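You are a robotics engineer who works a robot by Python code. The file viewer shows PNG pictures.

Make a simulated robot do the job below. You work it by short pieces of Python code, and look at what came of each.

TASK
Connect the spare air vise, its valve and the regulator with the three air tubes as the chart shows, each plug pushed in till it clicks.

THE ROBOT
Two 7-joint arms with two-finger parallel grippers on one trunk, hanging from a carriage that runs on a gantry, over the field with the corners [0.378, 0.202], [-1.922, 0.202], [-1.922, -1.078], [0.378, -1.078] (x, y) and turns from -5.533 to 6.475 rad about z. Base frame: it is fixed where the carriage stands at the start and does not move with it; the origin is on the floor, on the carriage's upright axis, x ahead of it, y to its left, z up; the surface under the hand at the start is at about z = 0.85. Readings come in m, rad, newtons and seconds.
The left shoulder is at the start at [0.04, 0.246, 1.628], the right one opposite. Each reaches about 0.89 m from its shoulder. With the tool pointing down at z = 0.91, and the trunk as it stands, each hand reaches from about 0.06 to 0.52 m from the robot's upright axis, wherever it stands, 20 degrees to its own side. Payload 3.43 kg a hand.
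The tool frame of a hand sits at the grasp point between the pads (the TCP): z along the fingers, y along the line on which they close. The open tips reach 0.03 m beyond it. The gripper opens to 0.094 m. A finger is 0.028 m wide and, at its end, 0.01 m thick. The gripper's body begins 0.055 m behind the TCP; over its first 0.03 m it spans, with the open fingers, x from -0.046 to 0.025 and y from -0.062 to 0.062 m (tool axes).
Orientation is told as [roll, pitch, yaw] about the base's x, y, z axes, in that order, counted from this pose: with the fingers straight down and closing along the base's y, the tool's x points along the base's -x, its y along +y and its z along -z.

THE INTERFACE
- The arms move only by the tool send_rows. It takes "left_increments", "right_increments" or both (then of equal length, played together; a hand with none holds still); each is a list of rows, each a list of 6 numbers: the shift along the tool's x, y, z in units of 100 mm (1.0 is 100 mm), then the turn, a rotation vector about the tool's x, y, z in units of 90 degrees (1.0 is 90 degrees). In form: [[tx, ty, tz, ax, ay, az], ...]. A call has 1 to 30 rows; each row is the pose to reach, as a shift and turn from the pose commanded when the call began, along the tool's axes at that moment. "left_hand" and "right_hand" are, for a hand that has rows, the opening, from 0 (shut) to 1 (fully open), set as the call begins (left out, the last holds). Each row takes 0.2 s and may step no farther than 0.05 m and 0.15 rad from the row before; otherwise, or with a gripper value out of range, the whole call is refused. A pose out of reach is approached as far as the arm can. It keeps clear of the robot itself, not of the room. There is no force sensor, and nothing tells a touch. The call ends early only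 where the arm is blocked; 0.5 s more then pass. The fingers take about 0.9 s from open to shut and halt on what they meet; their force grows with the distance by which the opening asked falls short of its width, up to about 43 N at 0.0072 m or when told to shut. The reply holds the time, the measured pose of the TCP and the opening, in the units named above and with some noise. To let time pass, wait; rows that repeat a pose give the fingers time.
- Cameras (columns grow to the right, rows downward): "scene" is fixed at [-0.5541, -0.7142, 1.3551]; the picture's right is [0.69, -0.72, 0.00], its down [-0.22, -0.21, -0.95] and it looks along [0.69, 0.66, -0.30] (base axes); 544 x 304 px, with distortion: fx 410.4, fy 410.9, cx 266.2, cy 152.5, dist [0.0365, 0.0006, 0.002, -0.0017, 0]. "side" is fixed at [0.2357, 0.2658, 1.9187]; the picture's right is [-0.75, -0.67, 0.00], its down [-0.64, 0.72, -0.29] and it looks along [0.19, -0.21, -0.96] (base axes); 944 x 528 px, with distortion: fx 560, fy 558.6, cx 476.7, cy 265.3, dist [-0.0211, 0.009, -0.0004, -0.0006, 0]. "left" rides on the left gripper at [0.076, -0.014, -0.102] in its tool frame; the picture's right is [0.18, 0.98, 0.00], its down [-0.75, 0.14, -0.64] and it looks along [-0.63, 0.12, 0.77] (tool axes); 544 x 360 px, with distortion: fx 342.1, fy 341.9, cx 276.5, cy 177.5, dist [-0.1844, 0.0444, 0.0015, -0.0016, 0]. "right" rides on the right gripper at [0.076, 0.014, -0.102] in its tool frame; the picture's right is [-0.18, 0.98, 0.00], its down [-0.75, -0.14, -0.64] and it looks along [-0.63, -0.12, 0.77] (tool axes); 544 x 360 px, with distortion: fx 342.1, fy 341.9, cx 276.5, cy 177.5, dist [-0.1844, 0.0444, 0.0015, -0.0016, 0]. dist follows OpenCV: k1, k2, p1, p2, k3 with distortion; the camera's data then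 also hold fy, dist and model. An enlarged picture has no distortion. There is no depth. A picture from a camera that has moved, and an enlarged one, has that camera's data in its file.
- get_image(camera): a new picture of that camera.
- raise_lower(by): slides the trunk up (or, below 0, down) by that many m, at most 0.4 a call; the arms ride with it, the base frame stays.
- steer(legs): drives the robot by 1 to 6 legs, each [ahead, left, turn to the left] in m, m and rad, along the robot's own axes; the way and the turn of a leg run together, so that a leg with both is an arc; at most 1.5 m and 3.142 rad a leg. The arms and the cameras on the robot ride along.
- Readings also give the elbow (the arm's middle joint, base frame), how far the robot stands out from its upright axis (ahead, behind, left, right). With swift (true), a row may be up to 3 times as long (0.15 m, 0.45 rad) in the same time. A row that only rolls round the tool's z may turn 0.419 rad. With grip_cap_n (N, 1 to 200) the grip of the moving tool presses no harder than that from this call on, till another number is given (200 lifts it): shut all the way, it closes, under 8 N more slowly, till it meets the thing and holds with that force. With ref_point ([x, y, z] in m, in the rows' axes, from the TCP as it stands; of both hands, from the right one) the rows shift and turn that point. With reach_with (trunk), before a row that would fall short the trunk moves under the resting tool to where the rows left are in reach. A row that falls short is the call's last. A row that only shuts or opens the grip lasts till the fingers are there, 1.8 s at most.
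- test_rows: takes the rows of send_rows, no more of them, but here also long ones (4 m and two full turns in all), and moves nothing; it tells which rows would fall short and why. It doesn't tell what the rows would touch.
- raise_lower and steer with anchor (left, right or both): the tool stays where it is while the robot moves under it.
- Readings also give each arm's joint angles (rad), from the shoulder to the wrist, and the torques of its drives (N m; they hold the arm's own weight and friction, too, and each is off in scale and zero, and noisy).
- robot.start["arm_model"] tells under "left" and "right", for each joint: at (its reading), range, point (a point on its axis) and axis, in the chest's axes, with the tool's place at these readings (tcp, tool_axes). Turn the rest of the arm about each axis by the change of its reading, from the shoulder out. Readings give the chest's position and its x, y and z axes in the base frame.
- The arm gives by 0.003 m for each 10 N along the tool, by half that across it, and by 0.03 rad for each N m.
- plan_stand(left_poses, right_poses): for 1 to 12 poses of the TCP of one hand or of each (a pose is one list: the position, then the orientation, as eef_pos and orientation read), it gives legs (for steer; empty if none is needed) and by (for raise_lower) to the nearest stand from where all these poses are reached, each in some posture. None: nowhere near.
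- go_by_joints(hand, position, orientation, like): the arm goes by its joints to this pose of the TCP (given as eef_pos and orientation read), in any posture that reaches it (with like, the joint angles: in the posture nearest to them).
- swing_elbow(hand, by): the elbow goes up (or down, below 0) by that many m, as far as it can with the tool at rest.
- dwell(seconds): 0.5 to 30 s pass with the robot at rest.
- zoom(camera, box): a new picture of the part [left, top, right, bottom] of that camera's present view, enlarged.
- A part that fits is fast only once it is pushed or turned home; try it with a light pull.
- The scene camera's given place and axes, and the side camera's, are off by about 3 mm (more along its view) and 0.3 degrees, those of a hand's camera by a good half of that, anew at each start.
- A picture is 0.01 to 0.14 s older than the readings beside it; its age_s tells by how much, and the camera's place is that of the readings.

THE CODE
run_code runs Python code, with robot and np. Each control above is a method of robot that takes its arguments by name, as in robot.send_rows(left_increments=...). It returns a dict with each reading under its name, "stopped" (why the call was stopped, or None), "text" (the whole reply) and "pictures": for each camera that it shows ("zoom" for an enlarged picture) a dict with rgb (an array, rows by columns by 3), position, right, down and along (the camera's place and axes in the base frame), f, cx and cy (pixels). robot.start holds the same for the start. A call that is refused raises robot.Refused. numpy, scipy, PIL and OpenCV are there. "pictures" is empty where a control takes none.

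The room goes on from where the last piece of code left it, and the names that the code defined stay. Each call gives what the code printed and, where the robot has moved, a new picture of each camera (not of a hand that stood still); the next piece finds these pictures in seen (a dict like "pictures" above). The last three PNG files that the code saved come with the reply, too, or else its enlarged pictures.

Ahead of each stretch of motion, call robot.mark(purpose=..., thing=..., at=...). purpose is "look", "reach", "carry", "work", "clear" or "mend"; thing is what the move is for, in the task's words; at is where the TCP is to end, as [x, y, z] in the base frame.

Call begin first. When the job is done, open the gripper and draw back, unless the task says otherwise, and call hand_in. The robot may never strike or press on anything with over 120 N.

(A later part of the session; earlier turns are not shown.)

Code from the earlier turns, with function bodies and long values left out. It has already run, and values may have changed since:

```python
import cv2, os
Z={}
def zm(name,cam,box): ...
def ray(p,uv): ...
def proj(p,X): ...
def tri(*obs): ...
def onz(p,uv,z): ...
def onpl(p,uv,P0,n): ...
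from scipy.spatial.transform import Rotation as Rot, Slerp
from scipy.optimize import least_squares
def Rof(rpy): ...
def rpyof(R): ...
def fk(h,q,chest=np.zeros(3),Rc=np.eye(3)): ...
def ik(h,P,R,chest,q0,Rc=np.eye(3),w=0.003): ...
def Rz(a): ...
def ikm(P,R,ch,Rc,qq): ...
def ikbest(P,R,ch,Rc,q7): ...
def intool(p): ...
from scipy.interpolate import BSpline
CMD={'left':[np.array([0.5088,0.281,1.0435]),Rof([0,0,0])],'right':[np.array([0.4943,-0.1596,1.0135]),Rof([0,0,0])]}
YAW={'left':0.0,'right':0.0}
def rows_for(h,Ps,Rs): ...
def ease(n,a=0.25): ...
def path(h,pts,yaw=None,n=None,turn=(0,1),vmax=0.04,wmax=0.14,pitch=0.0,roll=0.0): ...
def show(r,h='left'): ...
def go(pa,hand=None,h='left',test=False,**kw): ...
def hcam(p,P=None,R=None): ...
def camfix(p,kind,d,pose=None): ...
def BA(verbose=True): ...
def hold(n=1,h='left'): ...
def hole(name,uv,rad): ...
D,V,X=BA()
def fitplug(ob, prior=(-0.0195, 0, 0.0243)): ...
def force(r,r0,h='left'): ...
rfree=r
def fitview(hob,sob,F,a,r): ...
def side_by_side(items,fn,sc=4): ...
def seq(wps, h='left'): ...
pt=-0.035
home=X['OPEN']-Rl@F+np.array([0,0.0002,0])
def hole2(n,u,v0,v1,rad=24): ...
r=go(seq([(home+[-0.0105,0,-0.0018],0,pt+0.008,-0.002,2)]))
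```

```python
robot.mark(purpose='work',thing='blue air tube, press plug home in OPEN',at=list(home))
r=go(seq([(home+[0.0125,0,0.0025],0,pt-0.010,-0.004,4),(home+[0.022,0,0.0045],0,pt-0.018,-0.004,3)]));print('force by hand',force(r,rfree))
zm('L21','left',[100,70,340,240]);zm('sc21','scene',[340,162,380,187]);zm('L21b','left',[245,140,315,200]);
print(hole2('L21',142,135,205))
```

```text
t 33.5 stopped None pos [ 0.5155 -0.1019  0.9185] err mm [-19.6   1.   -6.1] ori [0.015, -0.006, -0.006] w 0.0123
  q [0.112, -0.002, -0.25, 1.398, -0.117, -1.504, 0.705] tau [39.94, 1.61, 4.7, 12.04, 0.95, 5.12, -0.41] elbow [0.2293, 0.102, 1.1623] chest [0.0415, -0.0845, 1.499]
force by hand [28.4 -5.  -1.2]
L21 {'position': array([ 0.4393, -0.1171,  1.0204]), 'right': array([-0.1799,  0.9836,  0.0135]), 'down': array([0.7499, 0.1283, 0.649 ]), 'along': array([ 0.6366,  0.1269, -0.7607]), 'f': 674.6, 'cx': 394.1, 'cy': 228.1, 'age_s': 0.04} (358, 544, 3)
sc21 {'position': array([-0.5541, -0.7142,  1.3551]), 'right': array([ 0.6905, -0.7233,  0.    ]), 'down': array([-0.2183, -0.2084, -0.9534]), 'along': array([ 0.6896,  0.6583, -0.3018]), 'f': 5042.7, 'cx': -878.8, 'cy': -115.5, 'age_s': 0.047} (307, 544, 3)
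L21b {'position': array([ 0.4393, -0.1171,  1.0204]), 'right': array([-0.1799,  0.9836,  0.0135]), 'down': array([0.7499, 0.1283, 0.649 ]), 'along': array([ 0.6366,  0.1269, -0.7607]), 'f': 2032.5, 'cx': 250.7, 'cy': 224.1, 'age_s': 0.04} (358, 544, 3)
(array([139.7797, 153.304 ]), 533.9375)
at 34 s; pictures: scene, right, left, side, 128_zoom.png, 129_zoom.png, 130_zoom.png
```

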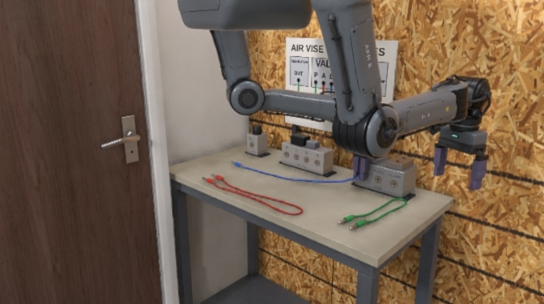

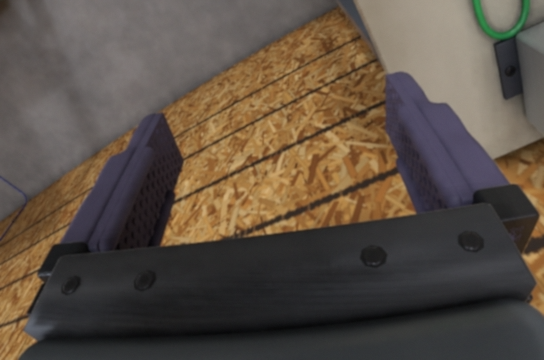

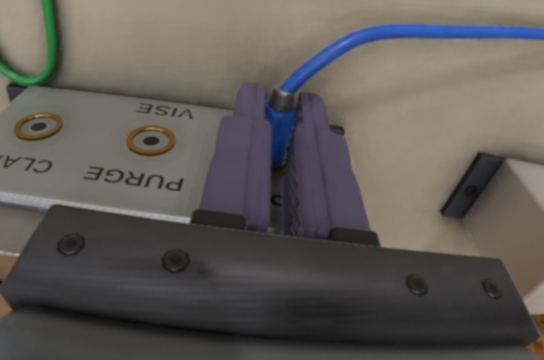

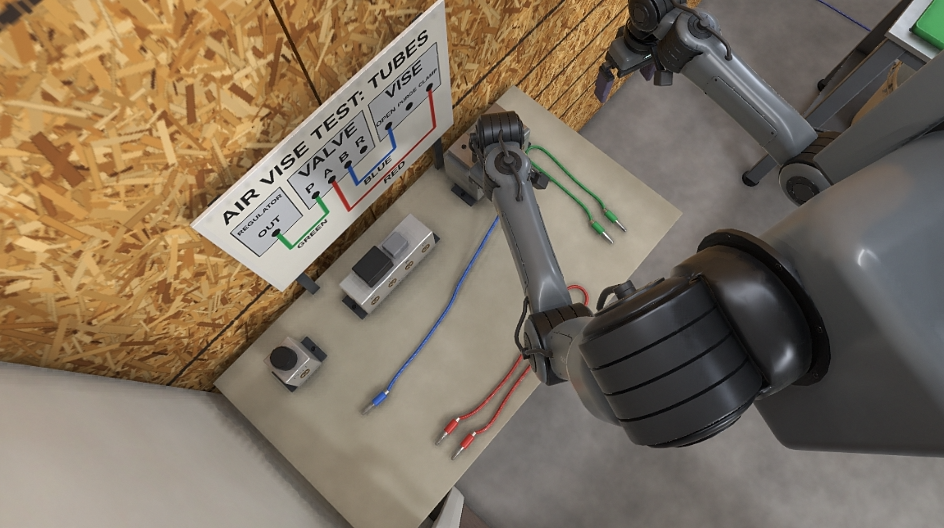

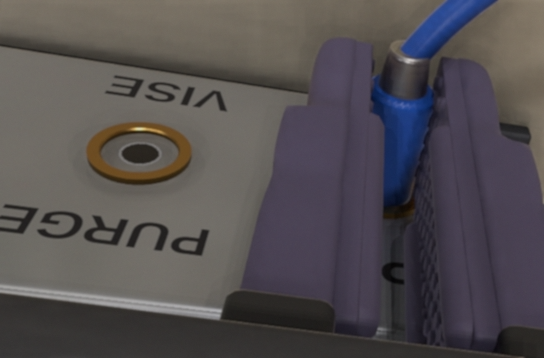

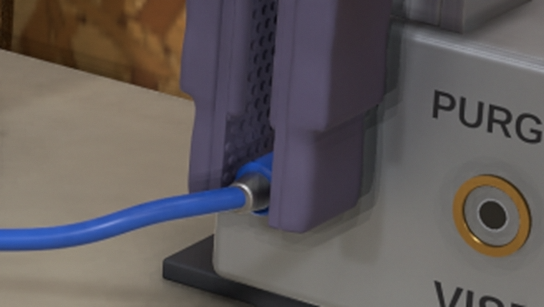

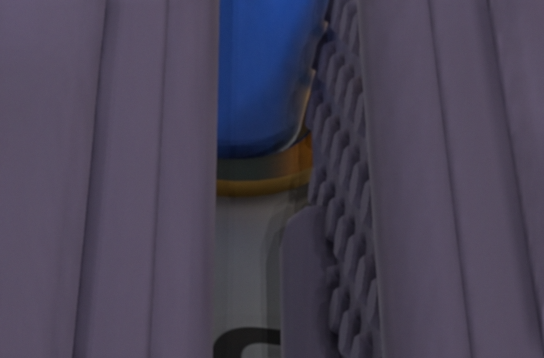

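```python
robot.mark(purpose='work',thing='blue air tube, light pull on the plug in OPEN',at=list(home))
r=go(seq([(np.array([0.5122,-0.1029,0.9196]),0,-0.022,-0.002,5)]));print('force by hand',force(r,rfree))
zm('sc22','scene',[340,162,380,187]);zm('side_b2','side',[320,365,440,435]);zm('sc_b2','scene',[205,145,275,185]);
```

```text
t 34.8 stopped None pos [ 0.5152 -0.1017  0.918 ] err mm [ 3.   1.2 -1.6] ori [0.0, -0.02, -0.001] w 0.0122
  q [0.084, -0.002, -0.25, 1.424, -0.11, -1.487, 0.707] tau [16.19, -3.26, -0.57, 7.49, -0.33, -0.48, -0.19] elbow [0.2196, 0.1049, 1.1633] chest [0.0463, -0.0851, 1.4977]
force by hand [-2.9 -0.   3.5]
sc22 {'position': array([-0.5541, -0.7142,  1.3551]), 'right': array([ 0.6905, -0.7233,  0.    ]), 'down': array([-0.2183, -0.2084, -0.9534]), 'along': array([ 0.6896,  0.6583, -0.3018]), 'f': 5042.7, 'cx': -878.8, 'cy': -115.5, 'age_s': 0.043} (307, 544, 3)
side_b2 {'position': array([0.2357, 0.2658, 1.9187]), 'right': array([-0.7469, -0.665 ,  0.    ]), 'down': array([-0.6372,  0.7157, -0.2859]), 'along': array([ 0.1901, -0.2135, -0.9583]), 'f': 4144.4, 'cx': 1189.1, 'cy': -740.5, 'age_s': 0.049} (523, 944, 3)
sc_b2 {'position': array([-0.5541, -0.7142,  1.3551]), 'right': array([ 0.6905, -0.7233,  0.    ]), 'down': array([-0.2183, -0.2084, -0.9534]), 'along': array([ 0.6896,  0.6583, -0.3018]), 'f': 3154.2, 'cx': 472.8, 'cy': 57.7, 'age_s': 0.043} (307, 544, 3)
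at 35 s; pictures: scene, right, side, 133_zoom.png, 134_zoom.png, 135_zoom.png
```

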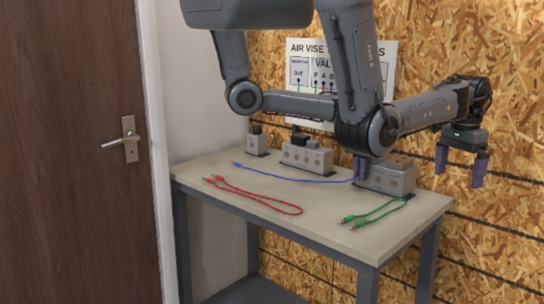

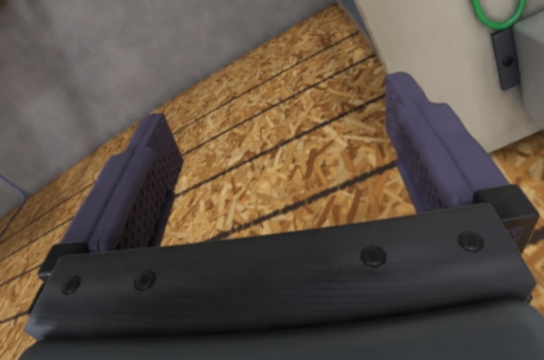

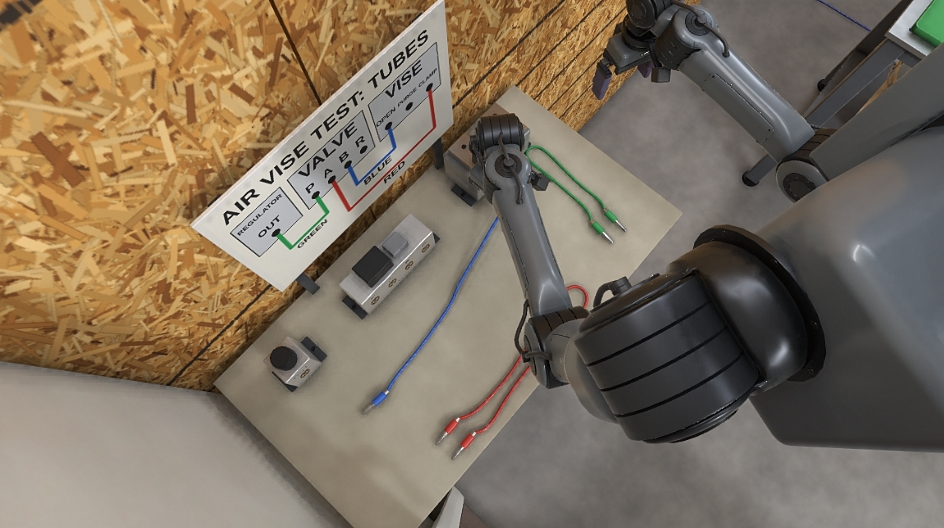

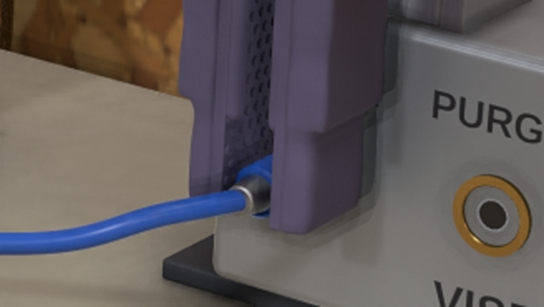

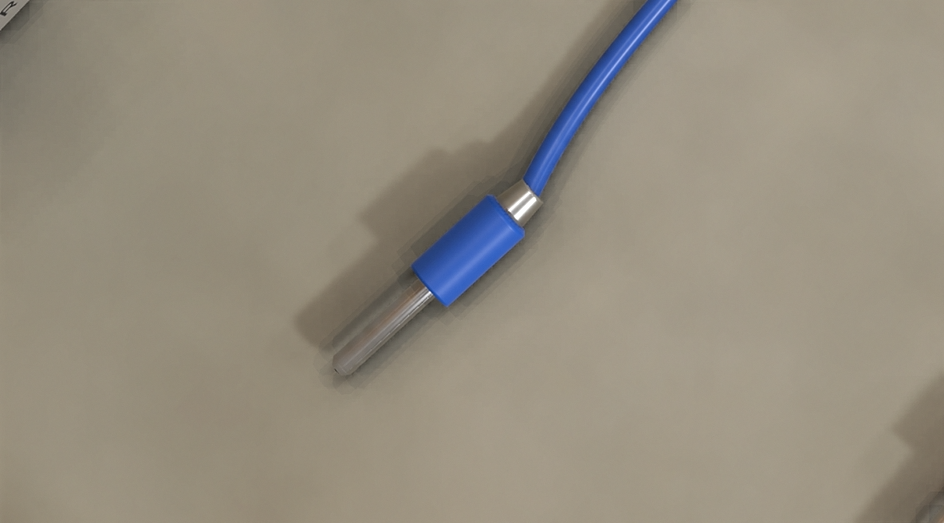

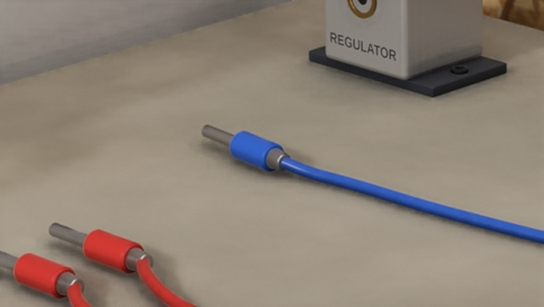

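```python
def C(n): 
    k='scene' if n.startswith('sc') else 'side'
    return camfix(Z[n],k,D[k])
ZP=0.857
tip=onz(C('side_b2'),(336,373),ZP);back=onz(C('side_b2'),(533,189),ZP);front=onz(C('side_b2'),(429,287),ZP)
print(tip,back,front,np.linalg.norm(tip-back),tri((C('side_b2'),(533,189)),(C('sc_b2'),(281,161))),tri((C('side_b2'),(336,373)),(C('sc_b2'),(203,130))))
d=(tip-back)/np.linalg.norm(tip-back);yb=np.arctan2(d[1],d[0]);print(np.degrees(yb))
G=front-0.0190*d;G[2]=0.8812;print(G)
robot.mark(purpose='clear',thing='blue air tube, plug in OPEN',at=[0.505,-0.10,0.96])
r=go(seq([(np.array([0.5135,-0.1029,0.9198]),0,-0.022,-0.002,1)]),hand=0.32)
robot.mark(purpose='reach',thing='blue air tube, second plug',at=list(G))
pa=path('left',[[0.510,-0.1029,0.975],[0.46,-0.04,0.99],[0.43,0.22,0.985],[G[0],G[1],0.975],[G[0],G[1],0.922]],yaw=yb,turn=(0.12,0.92),vmax=0.045)
go(pa,test=True)
```

```text
[0.4111 0.3841 0.857 ] [0.4057 0.3197 0.857 ] [0.4084 0.3541 0.857 ] 0.06455935632875802 (array([0.405 , 0.3203, 0.8573]), [0.0008, 0.0008]) (array([0.4114, 0.3841, 0.8562]), [0.0002, 0.0002])
85.22235739578487
[0.4068 0.3351 0.8812]
t 35.7 stopped None pos [ 0.514  -0.1028  0.9199] err mm [0.5 0.1 0.1] ori [0.0, -0.02, -0.001] w 0.0303
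  q [0.08, 0.0, -0.253, 1.435, -0.11, -1.492, 0.709] tau [15.61, -1.84, 0.29, 6.7, -0.04, 0.02, -0.24] elbow [0.2167, 0.107, 1.1596] chest [0.0456, -0.0845, 1.4992]
18 every row is in reach
at 36 s; pictures: scene, left, side
```

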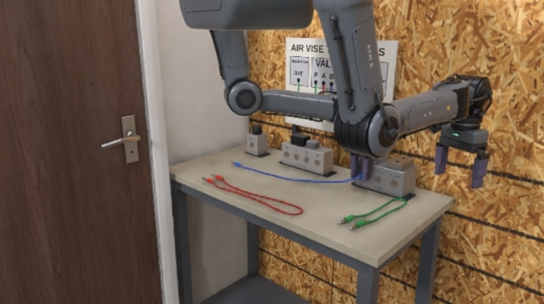

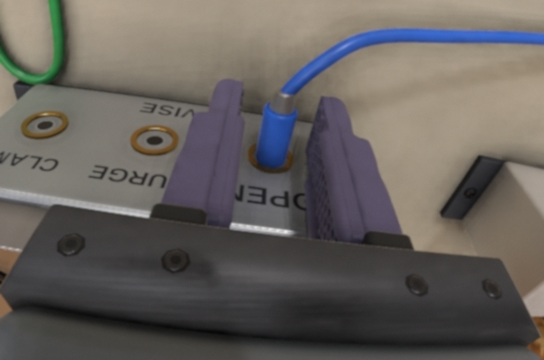

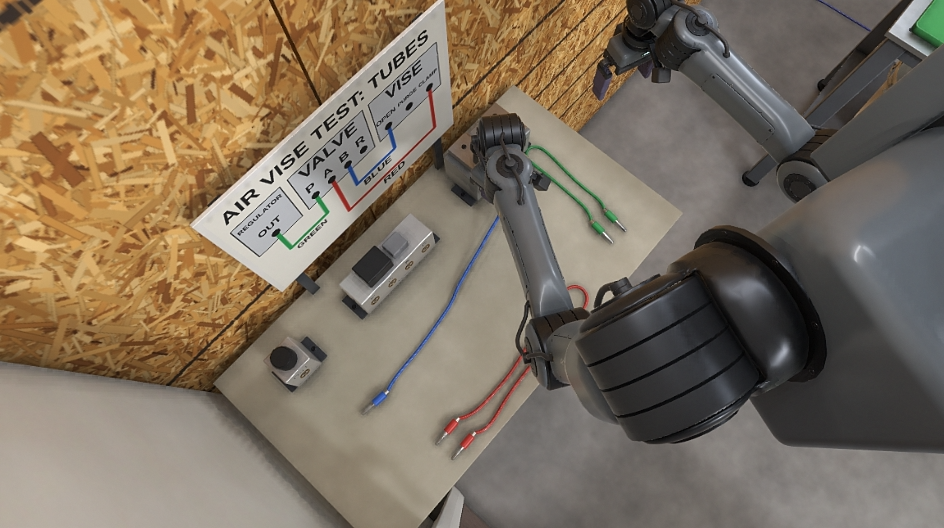

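```python
zm('L22','left',[215,85,335,200]);
pa=path('left',[[0.511,-0.1029,0.955],[0.505,-0.10,0.99],[0.44,0.0,0.99],[0.42,0.22,0.985],[G[0],G[1],0.975],[G[0],G[1],0.925],G],yaw=yb,turn=(0.12,0.82),vmax=0.045)
print(np.c_[pa[0],pa[2]])
r=go(pa)
zm('L23','left',[200,60,380,230]);
```

```text
L22 {'position': array([ 0.4347, -0.1174,  1.0213]), 'right': array([-0.1827,  0.9831, -0.0057]), 'down': array([0.7394, 0.1412, 0.6583]), 'along': array([ 0.648 ,  0.1162, -0.7527]), 'f': 1045.9, 'cx': 276.2, 'cy': 288.9, 'age_s': 0.033} (358, 544, 3)
[[ 0.5132 -0.1029  0.9233 -0.002 ]
 [ 0.5124 -0.1028  0.9337 -0.002 ]
 [ 0.5103 -0.1017  0.951  -0.002 ]
 [ 0.5033 -0.0944  0.9729 -0.002 ]
 [ 0.4871 -0.0714  0.9856  0.0641]
 [ 0.4693 -0.0396  0.9891  0.1991]
 [ 0.4554 -0.0057  0.9895  0.3341]
 [ 0.4451  0.0294  0.989   0.4691]
 [ 0.4378  0.0653  0.9883  0.604 ]
 [ 0.4322  0.1015  0.9875  0.739 ]
 [ 0.4278  0.1379  0.9865  0.874 ]
 [ 0.4239  0.1743  0.9853  1.009 ]
 [ 0.4203  0.2108  0.9838  1.144 ]
 [ 0.4166  0.2471  0.9815  1.279 ]
 [ 0.4127  0.2832  0.9767  1.414 ]
 [ 0.4089  0.3169  0.9635  1.4874]
 [ 0.4072  0.3321  0.9369  1.4874]
 [ 0.4069  0.3348  0.9126  1.4874]
 [ 0.4068  0.3351  0.8952  1.4874]
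 [ 0.4068  0.3351  0.8847  1.4874]
 [ 0.4068  0.3351  0.8812  1.4874]]
t 40.4 stopped None pos [0.4064 0.3343 0.8811] err mm [-0.4 -0.8 -0.1] ori [-0.001, 0.001, 1.489] w 0.0303
  q [-0.066, -0.19, 1.031, 1.611, 0.239, -1.407, 0.559] tau [5.6, 3.35, -0.31, 6.98, -0.07, 0.03, -0.22] elbow [0.1452, 0.099, 1.1602] chest [0.0456, -0.0846, 1.4987]
L23 {'position': array([0.4144, 0.2572, 0.9844]), 'right': array([-0.9946, -0.1035, -0.0015]), 'down': array([-0.0804,  0.764 ,  0.6401]), 'along': array([-0.0651,  0.6368, -0.7683]), 'f': 694.8, 'cx': 242.2, 'cy': 249.3, 'age_s': 0.037} (358, 544, 3)
at 40 s; pictures: scene, left, side, 140_zoom.png, 142_zoom.png
```

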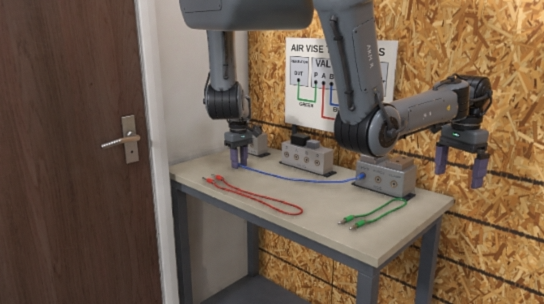

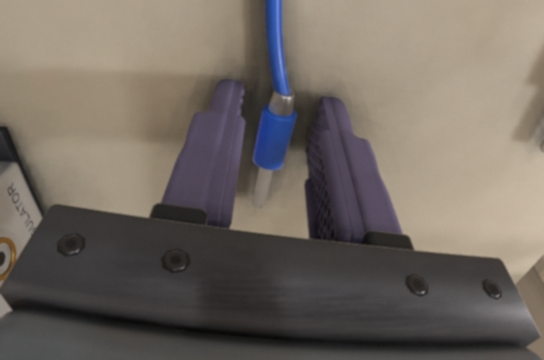

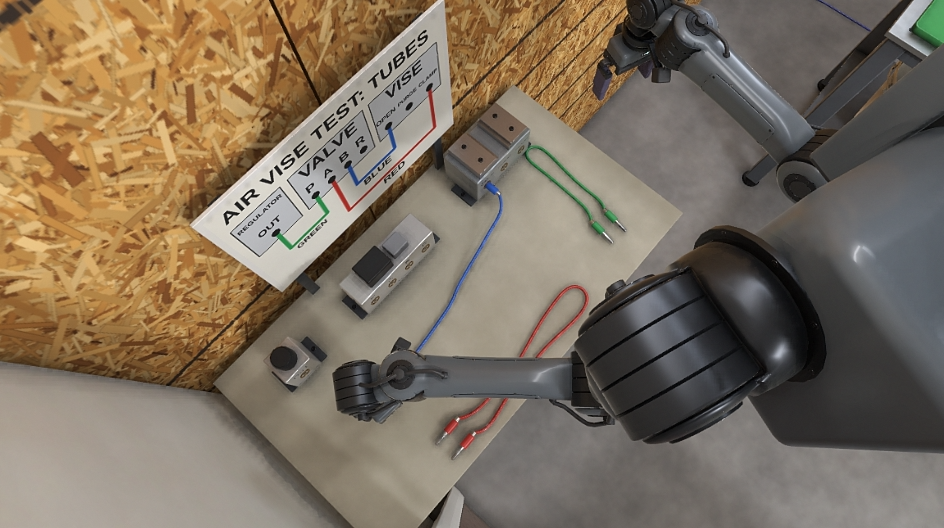

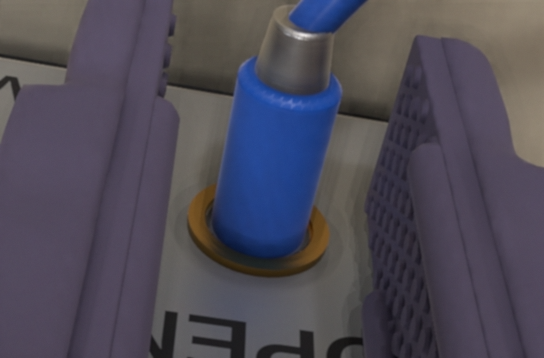

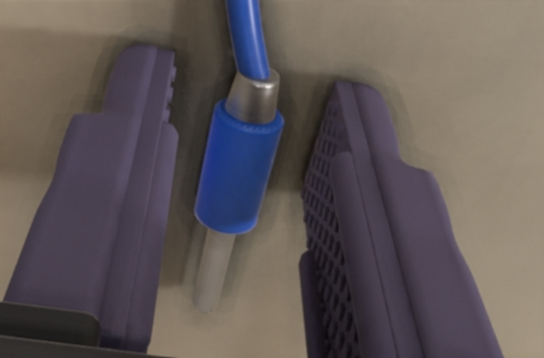

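```python
r=go(hold(1),hand=0.0)
zm('L24','left',[200,70,380,230]);
F0=np.array([-0.0192,0.0007,0.0249]);a0=np.array([-1,0.003,0.005]);a0/=np.linalg.norm(a0)
def prepos(k,gap=0.005): return np.array([X[k][0]-0.0492-gap,X[k][1]-0.0007,X[k][2]+0.0251])
pre=prepos('B')
if 0.010<r['left_width']<0.014:
    robot.mark(purpose='carry',thing='blue air tube, plug to valve port B',at=list(pre))
    pa=path('left',[[G[0],G[1]-0.003,0.93],[0.375,0.27,0.955],[0.35,0.17,0.95],[0.38,pre[1],0.93],[0.44,pre[1],pre[2]],pre],yaw=0.0,turn=(0.08,0.75),vmax=0.035)
    r=go(pa);rfree=r
    zm('sc25','scene',[285,143,325,168]);zm('L25','left',[100,70,440,260]);
```

```text
t 41.1 stopped None pos [0.4063 0.3343 0.8811] err mm [-0.5 -0.8 -0.1] ori [-0.001, 0.001, 1.489] w 0.0124
  q [-0.066, -0.192, 1.031, 1.611, 0.239, -1.407, 0.559] tau [5.89, 3.81, -0.18, 6.45, -0.14, -0.09, -0.22] elbow [0.1452, 0.099, 1.1602] chest [0.0456, -0.0845, 1.4987]
L24 {'position': array([0.4143, 0.2572, 0.9844]), 'right': array([-0.9946, -0.1036, -0.0015]), 'down': array([-0.0804,  0.7639,  0.6402]), 'along': array([-0.0651,  0.6369, -0.7682]), 'f': 740.3, 'cx': 240.4, 'cy': 242.1, 'age_s': 0.051} (358, 544, 3)
t 46.9 stopped None pos [0.4791 0.1222 0.9195] err mm [ 0.5  0.2 -0.7] ori [0.004, 0.004, 0.002] w 0.0123
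  q [-0.152, -0.073, 0.173, 1.686, 0.833, -1.506, -0.665] tau [9.33, 0.95, -0.15, 6.87, -0.08, -0.09, -0.19] elbow [0.1429, 0.1249, 1.1577] chest [0.0455, -0.0845, 1.4996]
sc25 {'position': array([-0.5541, -0.7142,  1.3551]), 'right': array([ 0.6905, -0.7233,  0.    ]), 'down': array([-0.2183, -0.2084, -0.9534]), 'along': array([ 0.6896,  0.6583, -0.3018]), 'f': 5059.1, 'cx': -206.3, 'cy': 116.6, 'age_s': 0.019} (307, 544, 3)
L25 {'position': array([0.402 , 0.1081, 1.0217]), 'right': array([-0.1852,  0.9827,  0.004 ]), 'down': array([0.7556, 0.1398, 0.64  ]), 'along': array([ 0.6284,  0.1215, -0.7684]), 'f': 510.6, 'cx': 282.4, 'cy': 200.2, 'age_s': 0.045} (358, 544, 3)
at 47 s; pictures: scene, left, side, 145_zoom.png, 147_zoom.png, 148_zoom.png
```

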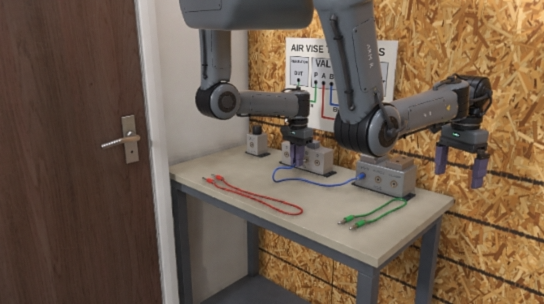

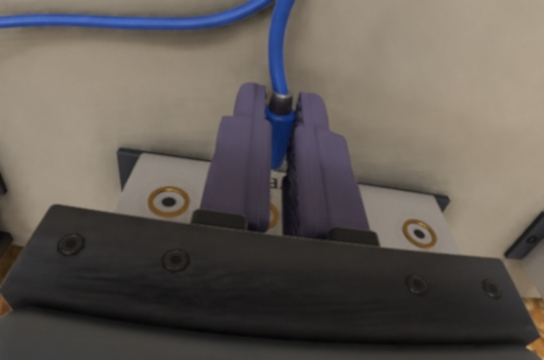

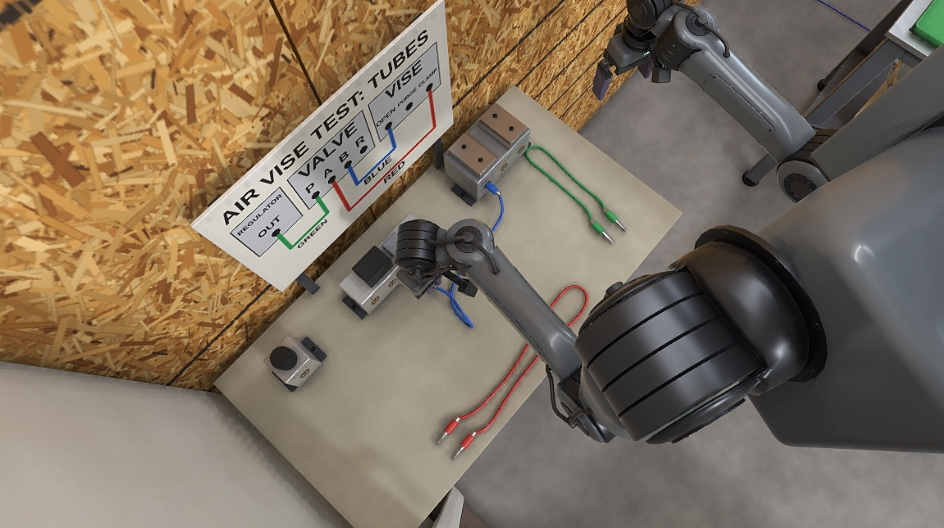

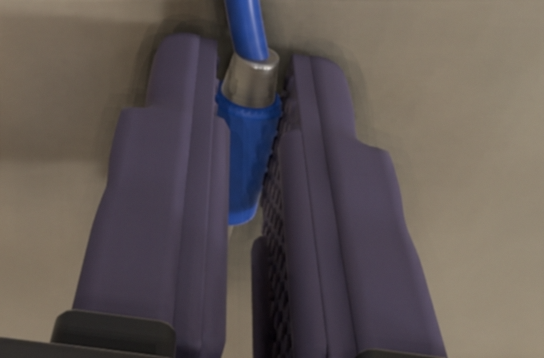

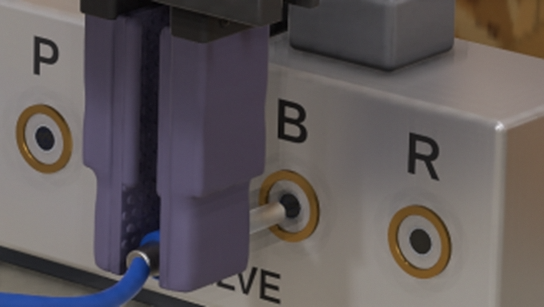

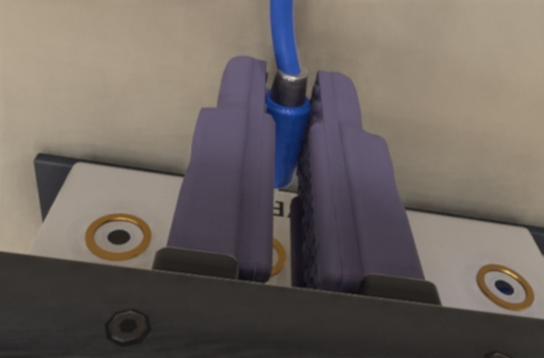

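```python
side_by_side([('sc25',(240,170,330,260)),('sc25',(105,220,195,305))],'tip.png',5)
hR=hole('L25',(119,237),17)[0];hP=hole('L25',(504,287),15)[0];print(hR,hP,hole('sc25',(420,241),18),proj(C('sc25'),X['R']),proj(C('sc25'),X['B']))
P,R=fitview([('L25','R',hR,0.6),('L25','P',hP,0.6)],[],F0,a0,r)
tip=P+R@(F0+0.03*a0);print('tip-port mm',((tip-X['B'])*1000).round(1),'axis',R@a0)
print('pred tip centre',proj(C('sc25'),P+R@(F0+0.027*a0)),'nut',proj(C('sc25'),P+R@(F0-0.034*a0)))
```

```text
[118.3705 236.8045] [503.8919 287.0807] (array([420.0015, 240.923 ]), 421.0) [419.3638 240.8206] [289.367  205.3034]
res [-0.3  0.   0.1  0.  -0.1 -1.   0.7 -0.  -0.1 -0.1] dP [-0.1 -1.   0.7] rpy [0.0039 0.0039 0.0018]
tip-port mm [-4.6 -0.5 -0.2] axis [ 0.9999  0.0049 -0.0088]
pred tip centre [274.1945 212.4922] nut [137.2198 262.7633]
at 47 s; pictures: tip.png
```

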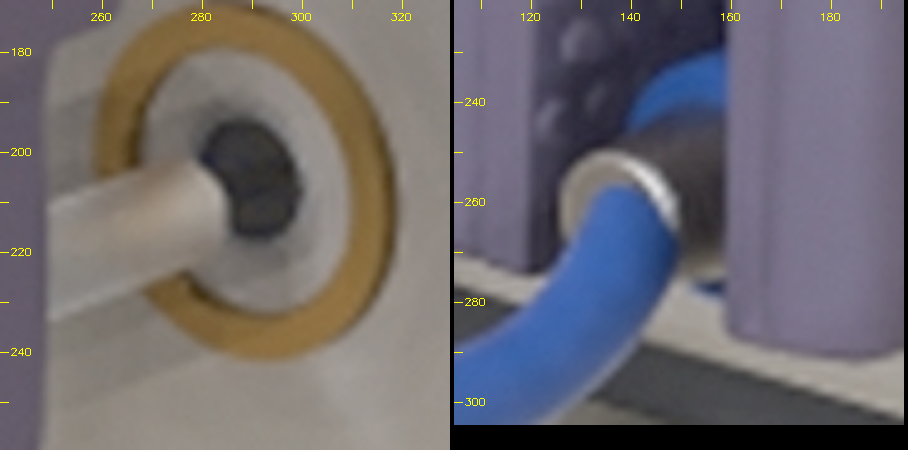

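```python
def push(home,pt=-0.008,ya=-0.002,over=0.0115):
    return seq([(home-[0.030,0,0],0,pt,ya,2),(home-[0.014,0,0],0,pt,ya,3),(home+[0.005,0,0.0008],0,pt-0.006,ya,4),(home+[over,0,0.002],0,pt-0.012,ya,2)])
home=CMD['left'][0]+[0.0358,0.0004,0.0]
robot.mark(purpose='work',thing='blue air tube, push plug into valve port B',at=list(home))
r=go(push(home));print('force by hand',force(r,rfree))
zm('L26','left',[100,70,440,260]);zm('sc26','scene',[285,143,325,168]);zm('L26b','left',[245,140,315,200]);
print('nut at home',proj(C('sc26'),X['B']-[0.033,0,0]),'ref OPEN',proj(C('sc22'),X['OPEN']-[0.033,0,0]))
```

```text
t 49.4 stopped None pos [0.5132 0.1242 0.9199] err mm [-12.7   1.8  -2.3] ori [-0.003, 0.002, 0.004] w 0.0123
  q [-0.042, -0.054, 0.206, 1.581, 0.799, -1.51, -0.654] tau [25.9, 4.83, 0.26, 9.3, -0.92, 3.26, -0.19] elbow [0.1776, 0.1154, 1.1615] chest [0.0428, -0.0836, 1.4987]
force by hand [19.9  0.8 -4.5]
L26 {'position': array([0.4391, 0.1081, 1.0213]), 'right': array([-0.1895,  0.9819, -0.0005]), 'down': array([0.755 , 0.146 , 0.6393]), 'along': array([ 0.6277,  0.1208, -0.769 ]), 'f': 510.6, 'cx': 282.4, 'cy': 200.2, 'age_s': 0.028} (358, 544, 3)
sc26 {'position': array([-0.5541, -0.7142,  1.3551]), 'right': array([ 0.6905, -0.7233,  0.    ]), 'down': array([-0.2183, -0.2084, -0.9534]), 'along': array([ 0.6896,  0.6583, -0.3018]), 'f': 5059.1, 'cx': -206.3, 'cy': 116.6, 'age_s': 0.035} (307, 544, 3)
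L26b {'position': array([0.4391, 0.1081, 1.0213]), 'right': array([-0.1895,  0.9819, -0.0005]), 'down': array([0.755 , 0.146 , 0.6393]), 'along': array([ 0.6277,  0.1208, -0.769 ]), 'f': 2032.5, 'cx': 250.7, 'cy': 224.1, 'age_s': 0.028} (358, 544, 3)
nut at home [216.3511 232.7621] ref OPEN [239.5762 197.608 ]
at 49 s; pictures: scene, right, left, side, 151_zoom.png, 152_zoom.png, 153_zoom.png
```

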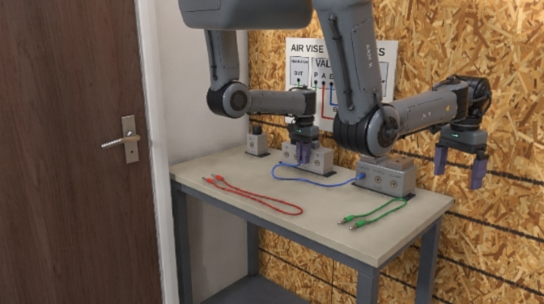

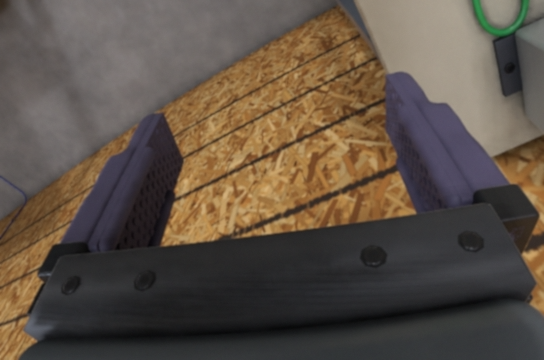

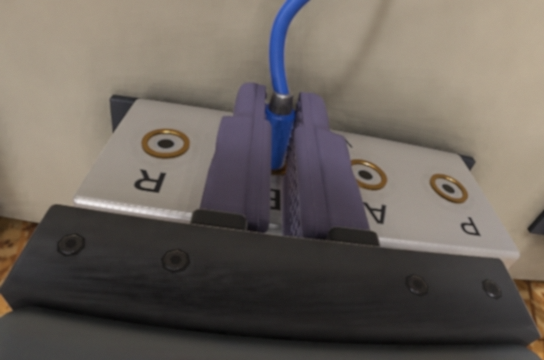

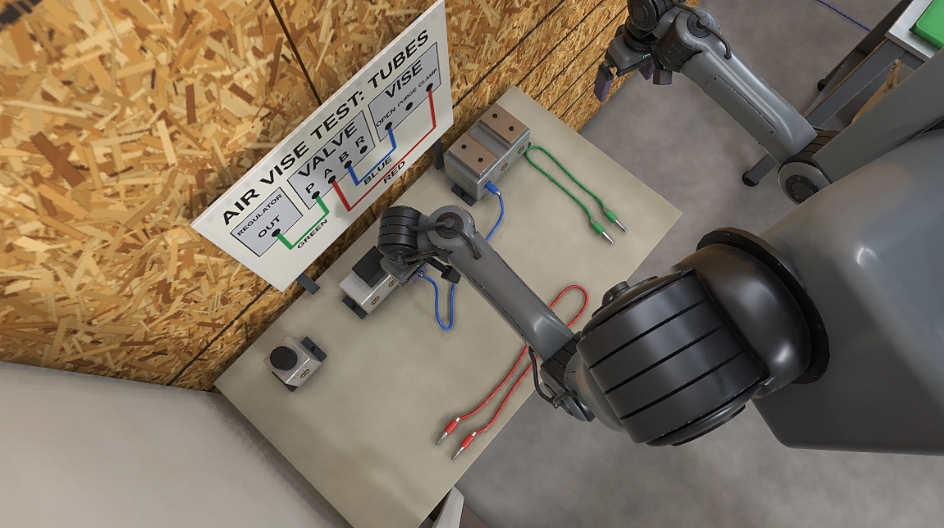

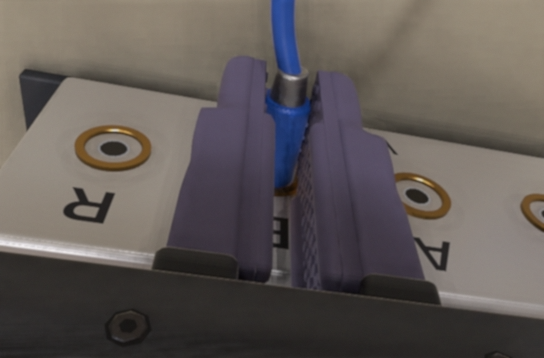

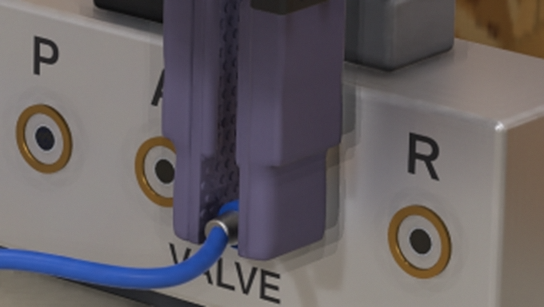

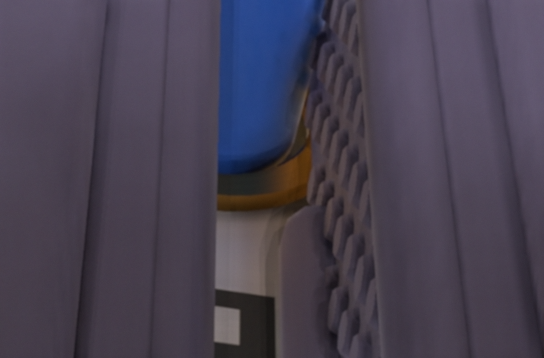

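```python
robot.mark(purpose='work',thing='blue air tube, light pull on the plug in B',at=list(home))
r=go(seq([(home+[-0.0035,0,-0.0005],0,-0.004,-0.002,4)]));print('force by hand',force(r,rfree))
zm('L27b','left',[245,140,315,200]);zm('side_g2','side',[560,185,660,255]);zm('sc_g2','scene',[330,200,390,235]);
```

```text
t 50.5 stopped None pos [0.513  0.1243 0.9197] err mm [ 2.1  1.9 -0. ] ori [0.003, -0.003, -0.001] w 0.0123
  q [-0.059, -0.061, 0.208, 1.595, 0.794, -1.499, -0.658] tau [10.0, 0.43, 0.2, 6.77, 0.03, -0.6, -0.29] elbow [0.1723, 0.1121, 1.1595] chest [0.0459, -0.0847, 1.4986]
force by hand [-2.8 -0.3  2.3]
L27b {'position': array([0.438 , 0.1093, 1.0222]), 'right': array([-0.184 ,  0.983 ,  0.0012]), 'down': array([0.751 , 0.1398, 0.6453]), 'along': array([ 0.6341,  0.1196, -0.764 ]), 'f': 2032.5, 'cx': 250.7, 'cy': 224.1, 'age_s': 0.042} (358, 544, 3)
side_g2 {'position': array([0.2357, 0.2658, 1.9187]), 'right': array([-0.7469, -0.665 ,  0.    ]), 'down': array([-0.6372,  0.7157, -0.2859]), 'along': array([ 0.1901, -0.2135, -0.9583]), 'f': 4163.8, 'cx': -521.5, 'cy': 600.0, 'age_s': 0.021} (523, 944, 3)
sc_g2 {'position': array([-0.5541, -0.7142,  1.3551]), 'right': array([ 0.6905, -0.7233,  0.    ]), 'down': array([-0.2183, -0.2084, -0.9534]), 'along': array([ 0.6896,  0.6583, -0.3018]), 'f': 3607.0, 'cx': -550.5, 'cy': -414.7, 'age_s': 0.016} (307, 544, 3)
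at 50 s; pictures: scene, right, side, 156_zoom.png, 157_zoom.png, 158_zoom.png
```

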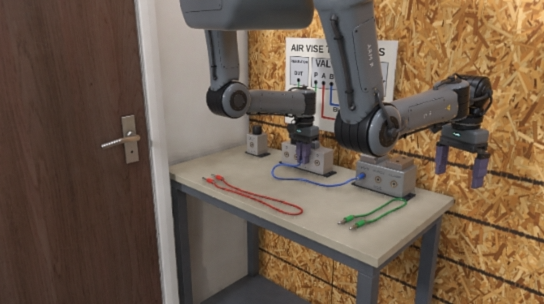

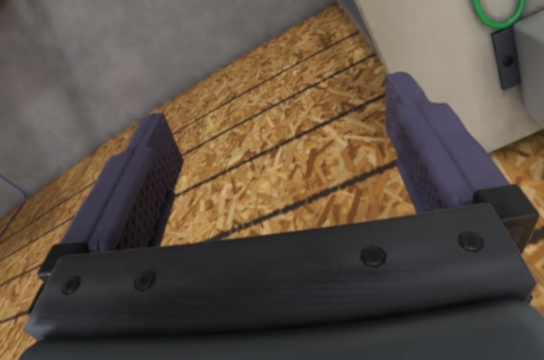

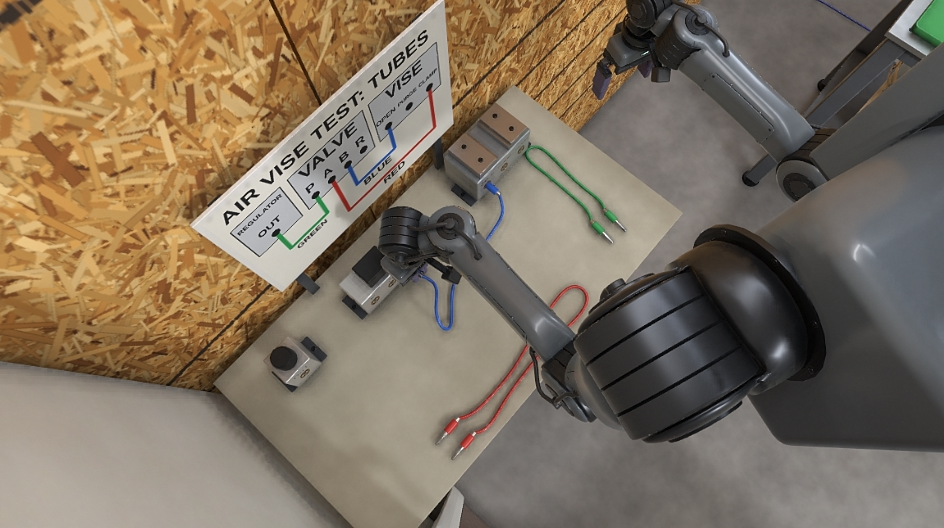

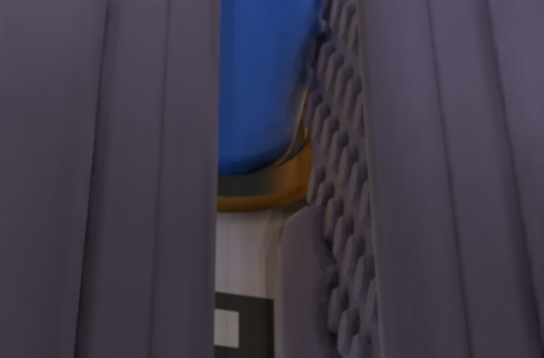

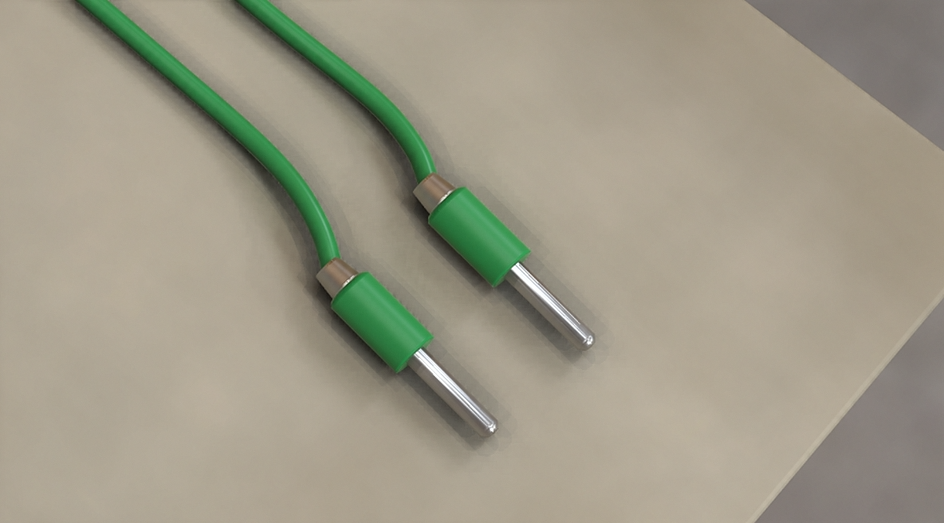

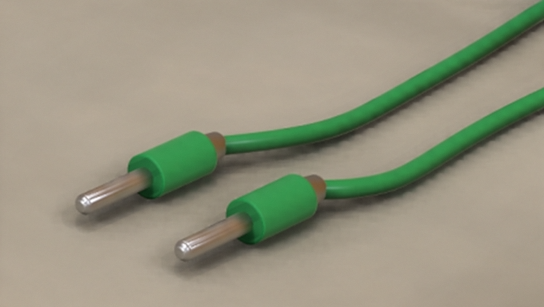

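```python
def plugpose(n,tipuv,frontuv,backuv,back_off=0.0190):
    t,f_,b=[onz(C(n),uv,ZP) for uv in(tipuv,frontuv,backuv)]
    d=(t-b)/np.linalg.norm(t-b);f2=(t-0.0305*d+f_+b+0.034*d)/3
    print('len',np.linalg.norm(t-b),'front',f_,f2,'yaw',np.degrees(np.arctan2(d[1],d[0])))
    G=f2-back_off*d;G[2]=0.8812;return G,np.arctan2(d[1],d[0])
G,yg=plugpose('side_g2',(591,347),(511,269),(427,184));yg-=2*np.pi;print(G,yg)
print(tri((C('side_g2'),(591,347)),(C('sc_g2'),(178,253))),tri((C('side_g2'),(427,184)),(C('sc_g2'),(319,186))))
def path2(pts,yaw,n,i0,i1,ramp=0.25,pitch=0.0):
    Ps,_,_=path('left',pts,n=n)
    C_=np.array([CMD['left'][0]]+[np.array(p,float) for p in pts]);k=min(3,len(C_)-1)
    kn=np.r_[np.zeros(k),np.linspace(0,1,len(C_)-k+1),np.ones(k)]
    Xc=BSpline(kn,C_,k)(np.linspace(0,1,400));L=np.r_[0,np.cumsum(np.linalg.norm(np.diff(Xc,axis=0),axis=1))]
    s=ease(n,ramp);Ps=np.array([np.interp(s*L[-1],L,Xc[:,i]) for i in range(3)]).T
    w=np.r_[np.zeros(i0),ease(i1-i0,1.0/(i1-i0)),np.ones(n-i1)]
    ys=YAW['left']+(yaw-YAW['left'])*w;r0,p0=rpyof(CMD['left'][1])[:2]
    print('max step',np.linalg.norm(np.diff(Ps,axis=0),axis=1).max().round(3),np.abs(np.diff(ys)).max().round(3))
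    return Ps,[Rof([r0*(1-b),p0+(pitch-p0)*b,y]) for y,b in zip(ys,w)],ys
c=CMD['left'][0]
pts=[[c[0],c[1],0.955],[0.50,c[1],0.985],[0.42,0.06,0.99],[0.35,-0.12,0.975],[G[0],G[1],0.955],[G[0],G[1],0.915],G]
pa=path2(pts,yg,30,3,27,ramp=0.1);print(np.c_[pa[0],pa[2]]);go(pa,test=True)
```

```text
len 0.06295494558067824 front [ 0.2963 -0.2282  0.857 ] [ 0.2959 -0.2284  0.857 ] yaw 172.6817942758912
[ 0.3148 -0.2308  0.8812] -3.2693194388137874
(array([ 0.2662, -0.2248,  0.8566]), [0.0001, 0.0001]) (array([ 0.329 , -0.2331,  0.8573]), [0.0005, 0.0005])
max step 0.019 0.142
[[ 0.5109  0.1224  0.9229 -0.002 ]
 [ 0.5106  0.1224  0.9325 -0.002 ]
 [ 0.5089  0.122   0.9484 -0.002 ]
 [ 0.5027  0.1196  0.9663 -0.073 ]
 [ 0.4899  0.1123  0.9781 -0.2151]
 [ 0.4749  0.1016  0.9835 -0.3571]
 [ 0.4606  0.0891  0.9861 -0.4992]
 [ 0.4474  0.0753  0.9871 -0.6413]
 [ 0.4353  0.0604  0.9872 -0.7833]
 [ 0.4243  0.0446  0.9868 -0.9254]
 [ 0.4145  0.0281  0.9861 -1.0674]
 [ 0.4055  0.0112  0.9851 -1.2095]
 [ 0.3971 -0.006   0.9839 -1.3515]
 [ 0.3892 -0.0235  0.9826 -1.4936]
 [ 0.3817 -0.0411  0.9811 -1.6357]
 [ 0.3745 -0.0588  0.9795 -1.7777]
 [ 0.3676 -0.0766  0.9777 -1.9198]
 [ 0.3609 -0.0945  0.9758 -2.0618]
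 [ 0.3544 -0.1125  0.9737 -2.2039]
 [ 0.348  -0.1304  0.9713 -2.3459]
 [ 0.3417 -0.1484  0.9686 -2.488 ]
 [ 0.3356 -0.1663  0.9653 -2.6301]
 [ 0.3298 -0.184   0.9609 -2.7721]
 [ 0.3242 -0.2013  0.9546 -2.9142]
 [ 0.3192 -0.2168  0.9447 -3.0562]
 [ 0.3161 -0.2268  0.9288 -3.1983]
 [ 0.315  -0.2302  0.91   -3.2693]
 [ 0.3148 -0.2308  0.894  -3.2693]
 [ 0.3148 -0.2308  0.8844 -3.2693]
 [ 0.3148 -0.2308  0.8812 -3.2693]]
30 left hand would fall short: row 26, 27, 28, 29, 30 (row 26: the arm would meet the robot's body; short by 0.001 m and 0.192 rad; another posture of the arm reaches the last pose; with reach_with the robot looks for a place from which the rows are in reach)
at 50 s; pictures: scene, side
```

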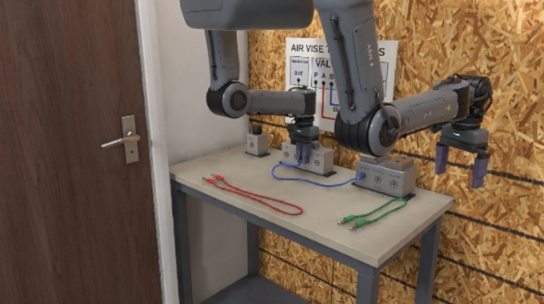

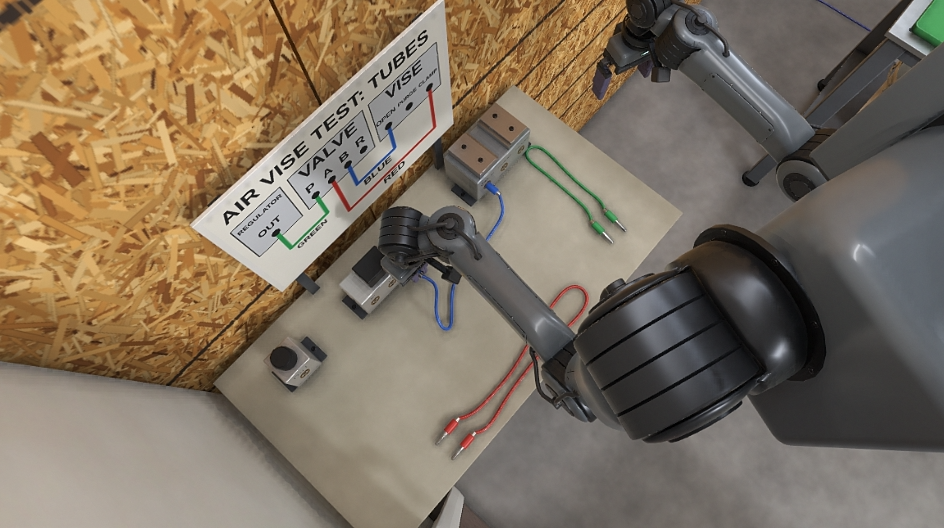

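```python
def T_(pa): 
    return robot.test_rows(left_increments=rows_for('left',pa[0],pa[1]))['text']
print('less yaw',T_(path2(pts,-2.9,30,3,27,ramp=0.1)))
G1,yg1=plugpose('side_g2',(493,432),(415,355),(328,270));yg1-=2*np.pi
pts1=[[c[0],c[1],0.955],[0.50,c[1],0.985],[0.42,0.06,0.99],[0.35,-0.10,0.975],[G1[0],G1[1],0.955],[G1[0],G1[1],0.915],G1]
print('g1',T_(path2(pts1,yg1,30,3,27,ramp=0.1)))
pts2=[[c[0],c[1],0.955],[0.50,c[1],0.975],[0.47,0.0,0.97],[0.42,-0.17,0.95],[G[0]+0.02,G[1],0.93],[G[0],G[1],0.91],G]
print('outer',T_(path2(pts2,yg,30,3,27,ramp=0.1)))
pts3=[[c[0],c[1],0.955],[0.50,c[1],0.975],[0.38,0.10,0.96],[0.32,-0.08,0.94],[G[0],G[1]+0.01,0.925],[G[0],G[1],0.91],G]
print('inner',T_(path2(pts3,yg,30,3,27,ramp=0.1)))
ch=np.array(r['chest position']);Rc=np.array(r['chest axes']).T
for j5 in (-0.6,-0.3,0,0.4,0.8):
    def f(q):
        p,R_,_=fk('left',q,ch,Rc);return np.r_[p-G,0.2*Rot.from_matrix(R_@Rof([0,0,yg]).T).as_rotvec(),q[4]-j5]
    s=least_squares(f,[0,0,-0.6,1.4,j5,-1.4,-2.2-j5]);print(s.x.round(2),fk('left',s.x,ch,Rc)[2][[3,4]].round(3).tolist())
```

```text
max step 0.019 0.126
less yaw every row is in reach
len 0.06254225893385877 front [ 0.3005 -0.1912  0.857 ] [ 0.3005 -0.1912  0.857 ] yaw 173.461992809816
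max step 0.018 0.141
g1 left hand would fall short: row 27, 28, 29, 30 (row 27: the arm would meet the robot's body; short by 0.018 m and 0.07 rad; another posture of the arm reaches the last pose; with reach_with the robot looks for a place from which the rows are in reach)
max step 0.018 0.142
outer left hand would fall short: row 26, 27, 28, 29, 30 (row 26: the arm would meet the robot's body; short by 0.001 m and 0.297 rad; another posture of the arm reaches the last pose; with reach_with the robot looks for a place from which the rows are in reach)
max step 0.019 0.142
inner left hand would fall short: row 26, 27, 28, 29, 30 (row 26: the arm would meet the robot's body; short by 0.0 m and 0.105 rad; another posture of the arm reaches the last pose; with reach_with the robot looks for a place from which the rows are in reach)
[ 0.13  0.02 -0.86  1.33 -0.6  -1.37 -1.48] [[0.223, 0.096, 1.165], [0.331, -0.156, 1.087]]
[ 0.06  0.   -0.84  1.37 -0.3  -1.4  -1.79] [[0.2, 0.098, 1.162], [0.308, -0.154, 1.085]]
[ 0.02 -0.02 -0.84  1.38 -0.   -1.41 -2.08] [[0.183, 0.095, 1.161], [0.286, -0.159, 1.084]]
[-0.02 -0.08 -0.84  1.36  0.4  -1.39 -2.48] [[0.163, 0.08, 1.163], [0.261, -0.176, 1.085]]
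[-0.06 -0.2  -0.78  1.29  0.8  -1.32 -2.92] [[0.141, 0.048, 1.17], [0.244, -0.205, 1.091]]
at 50 s; pictures: scene, side
```

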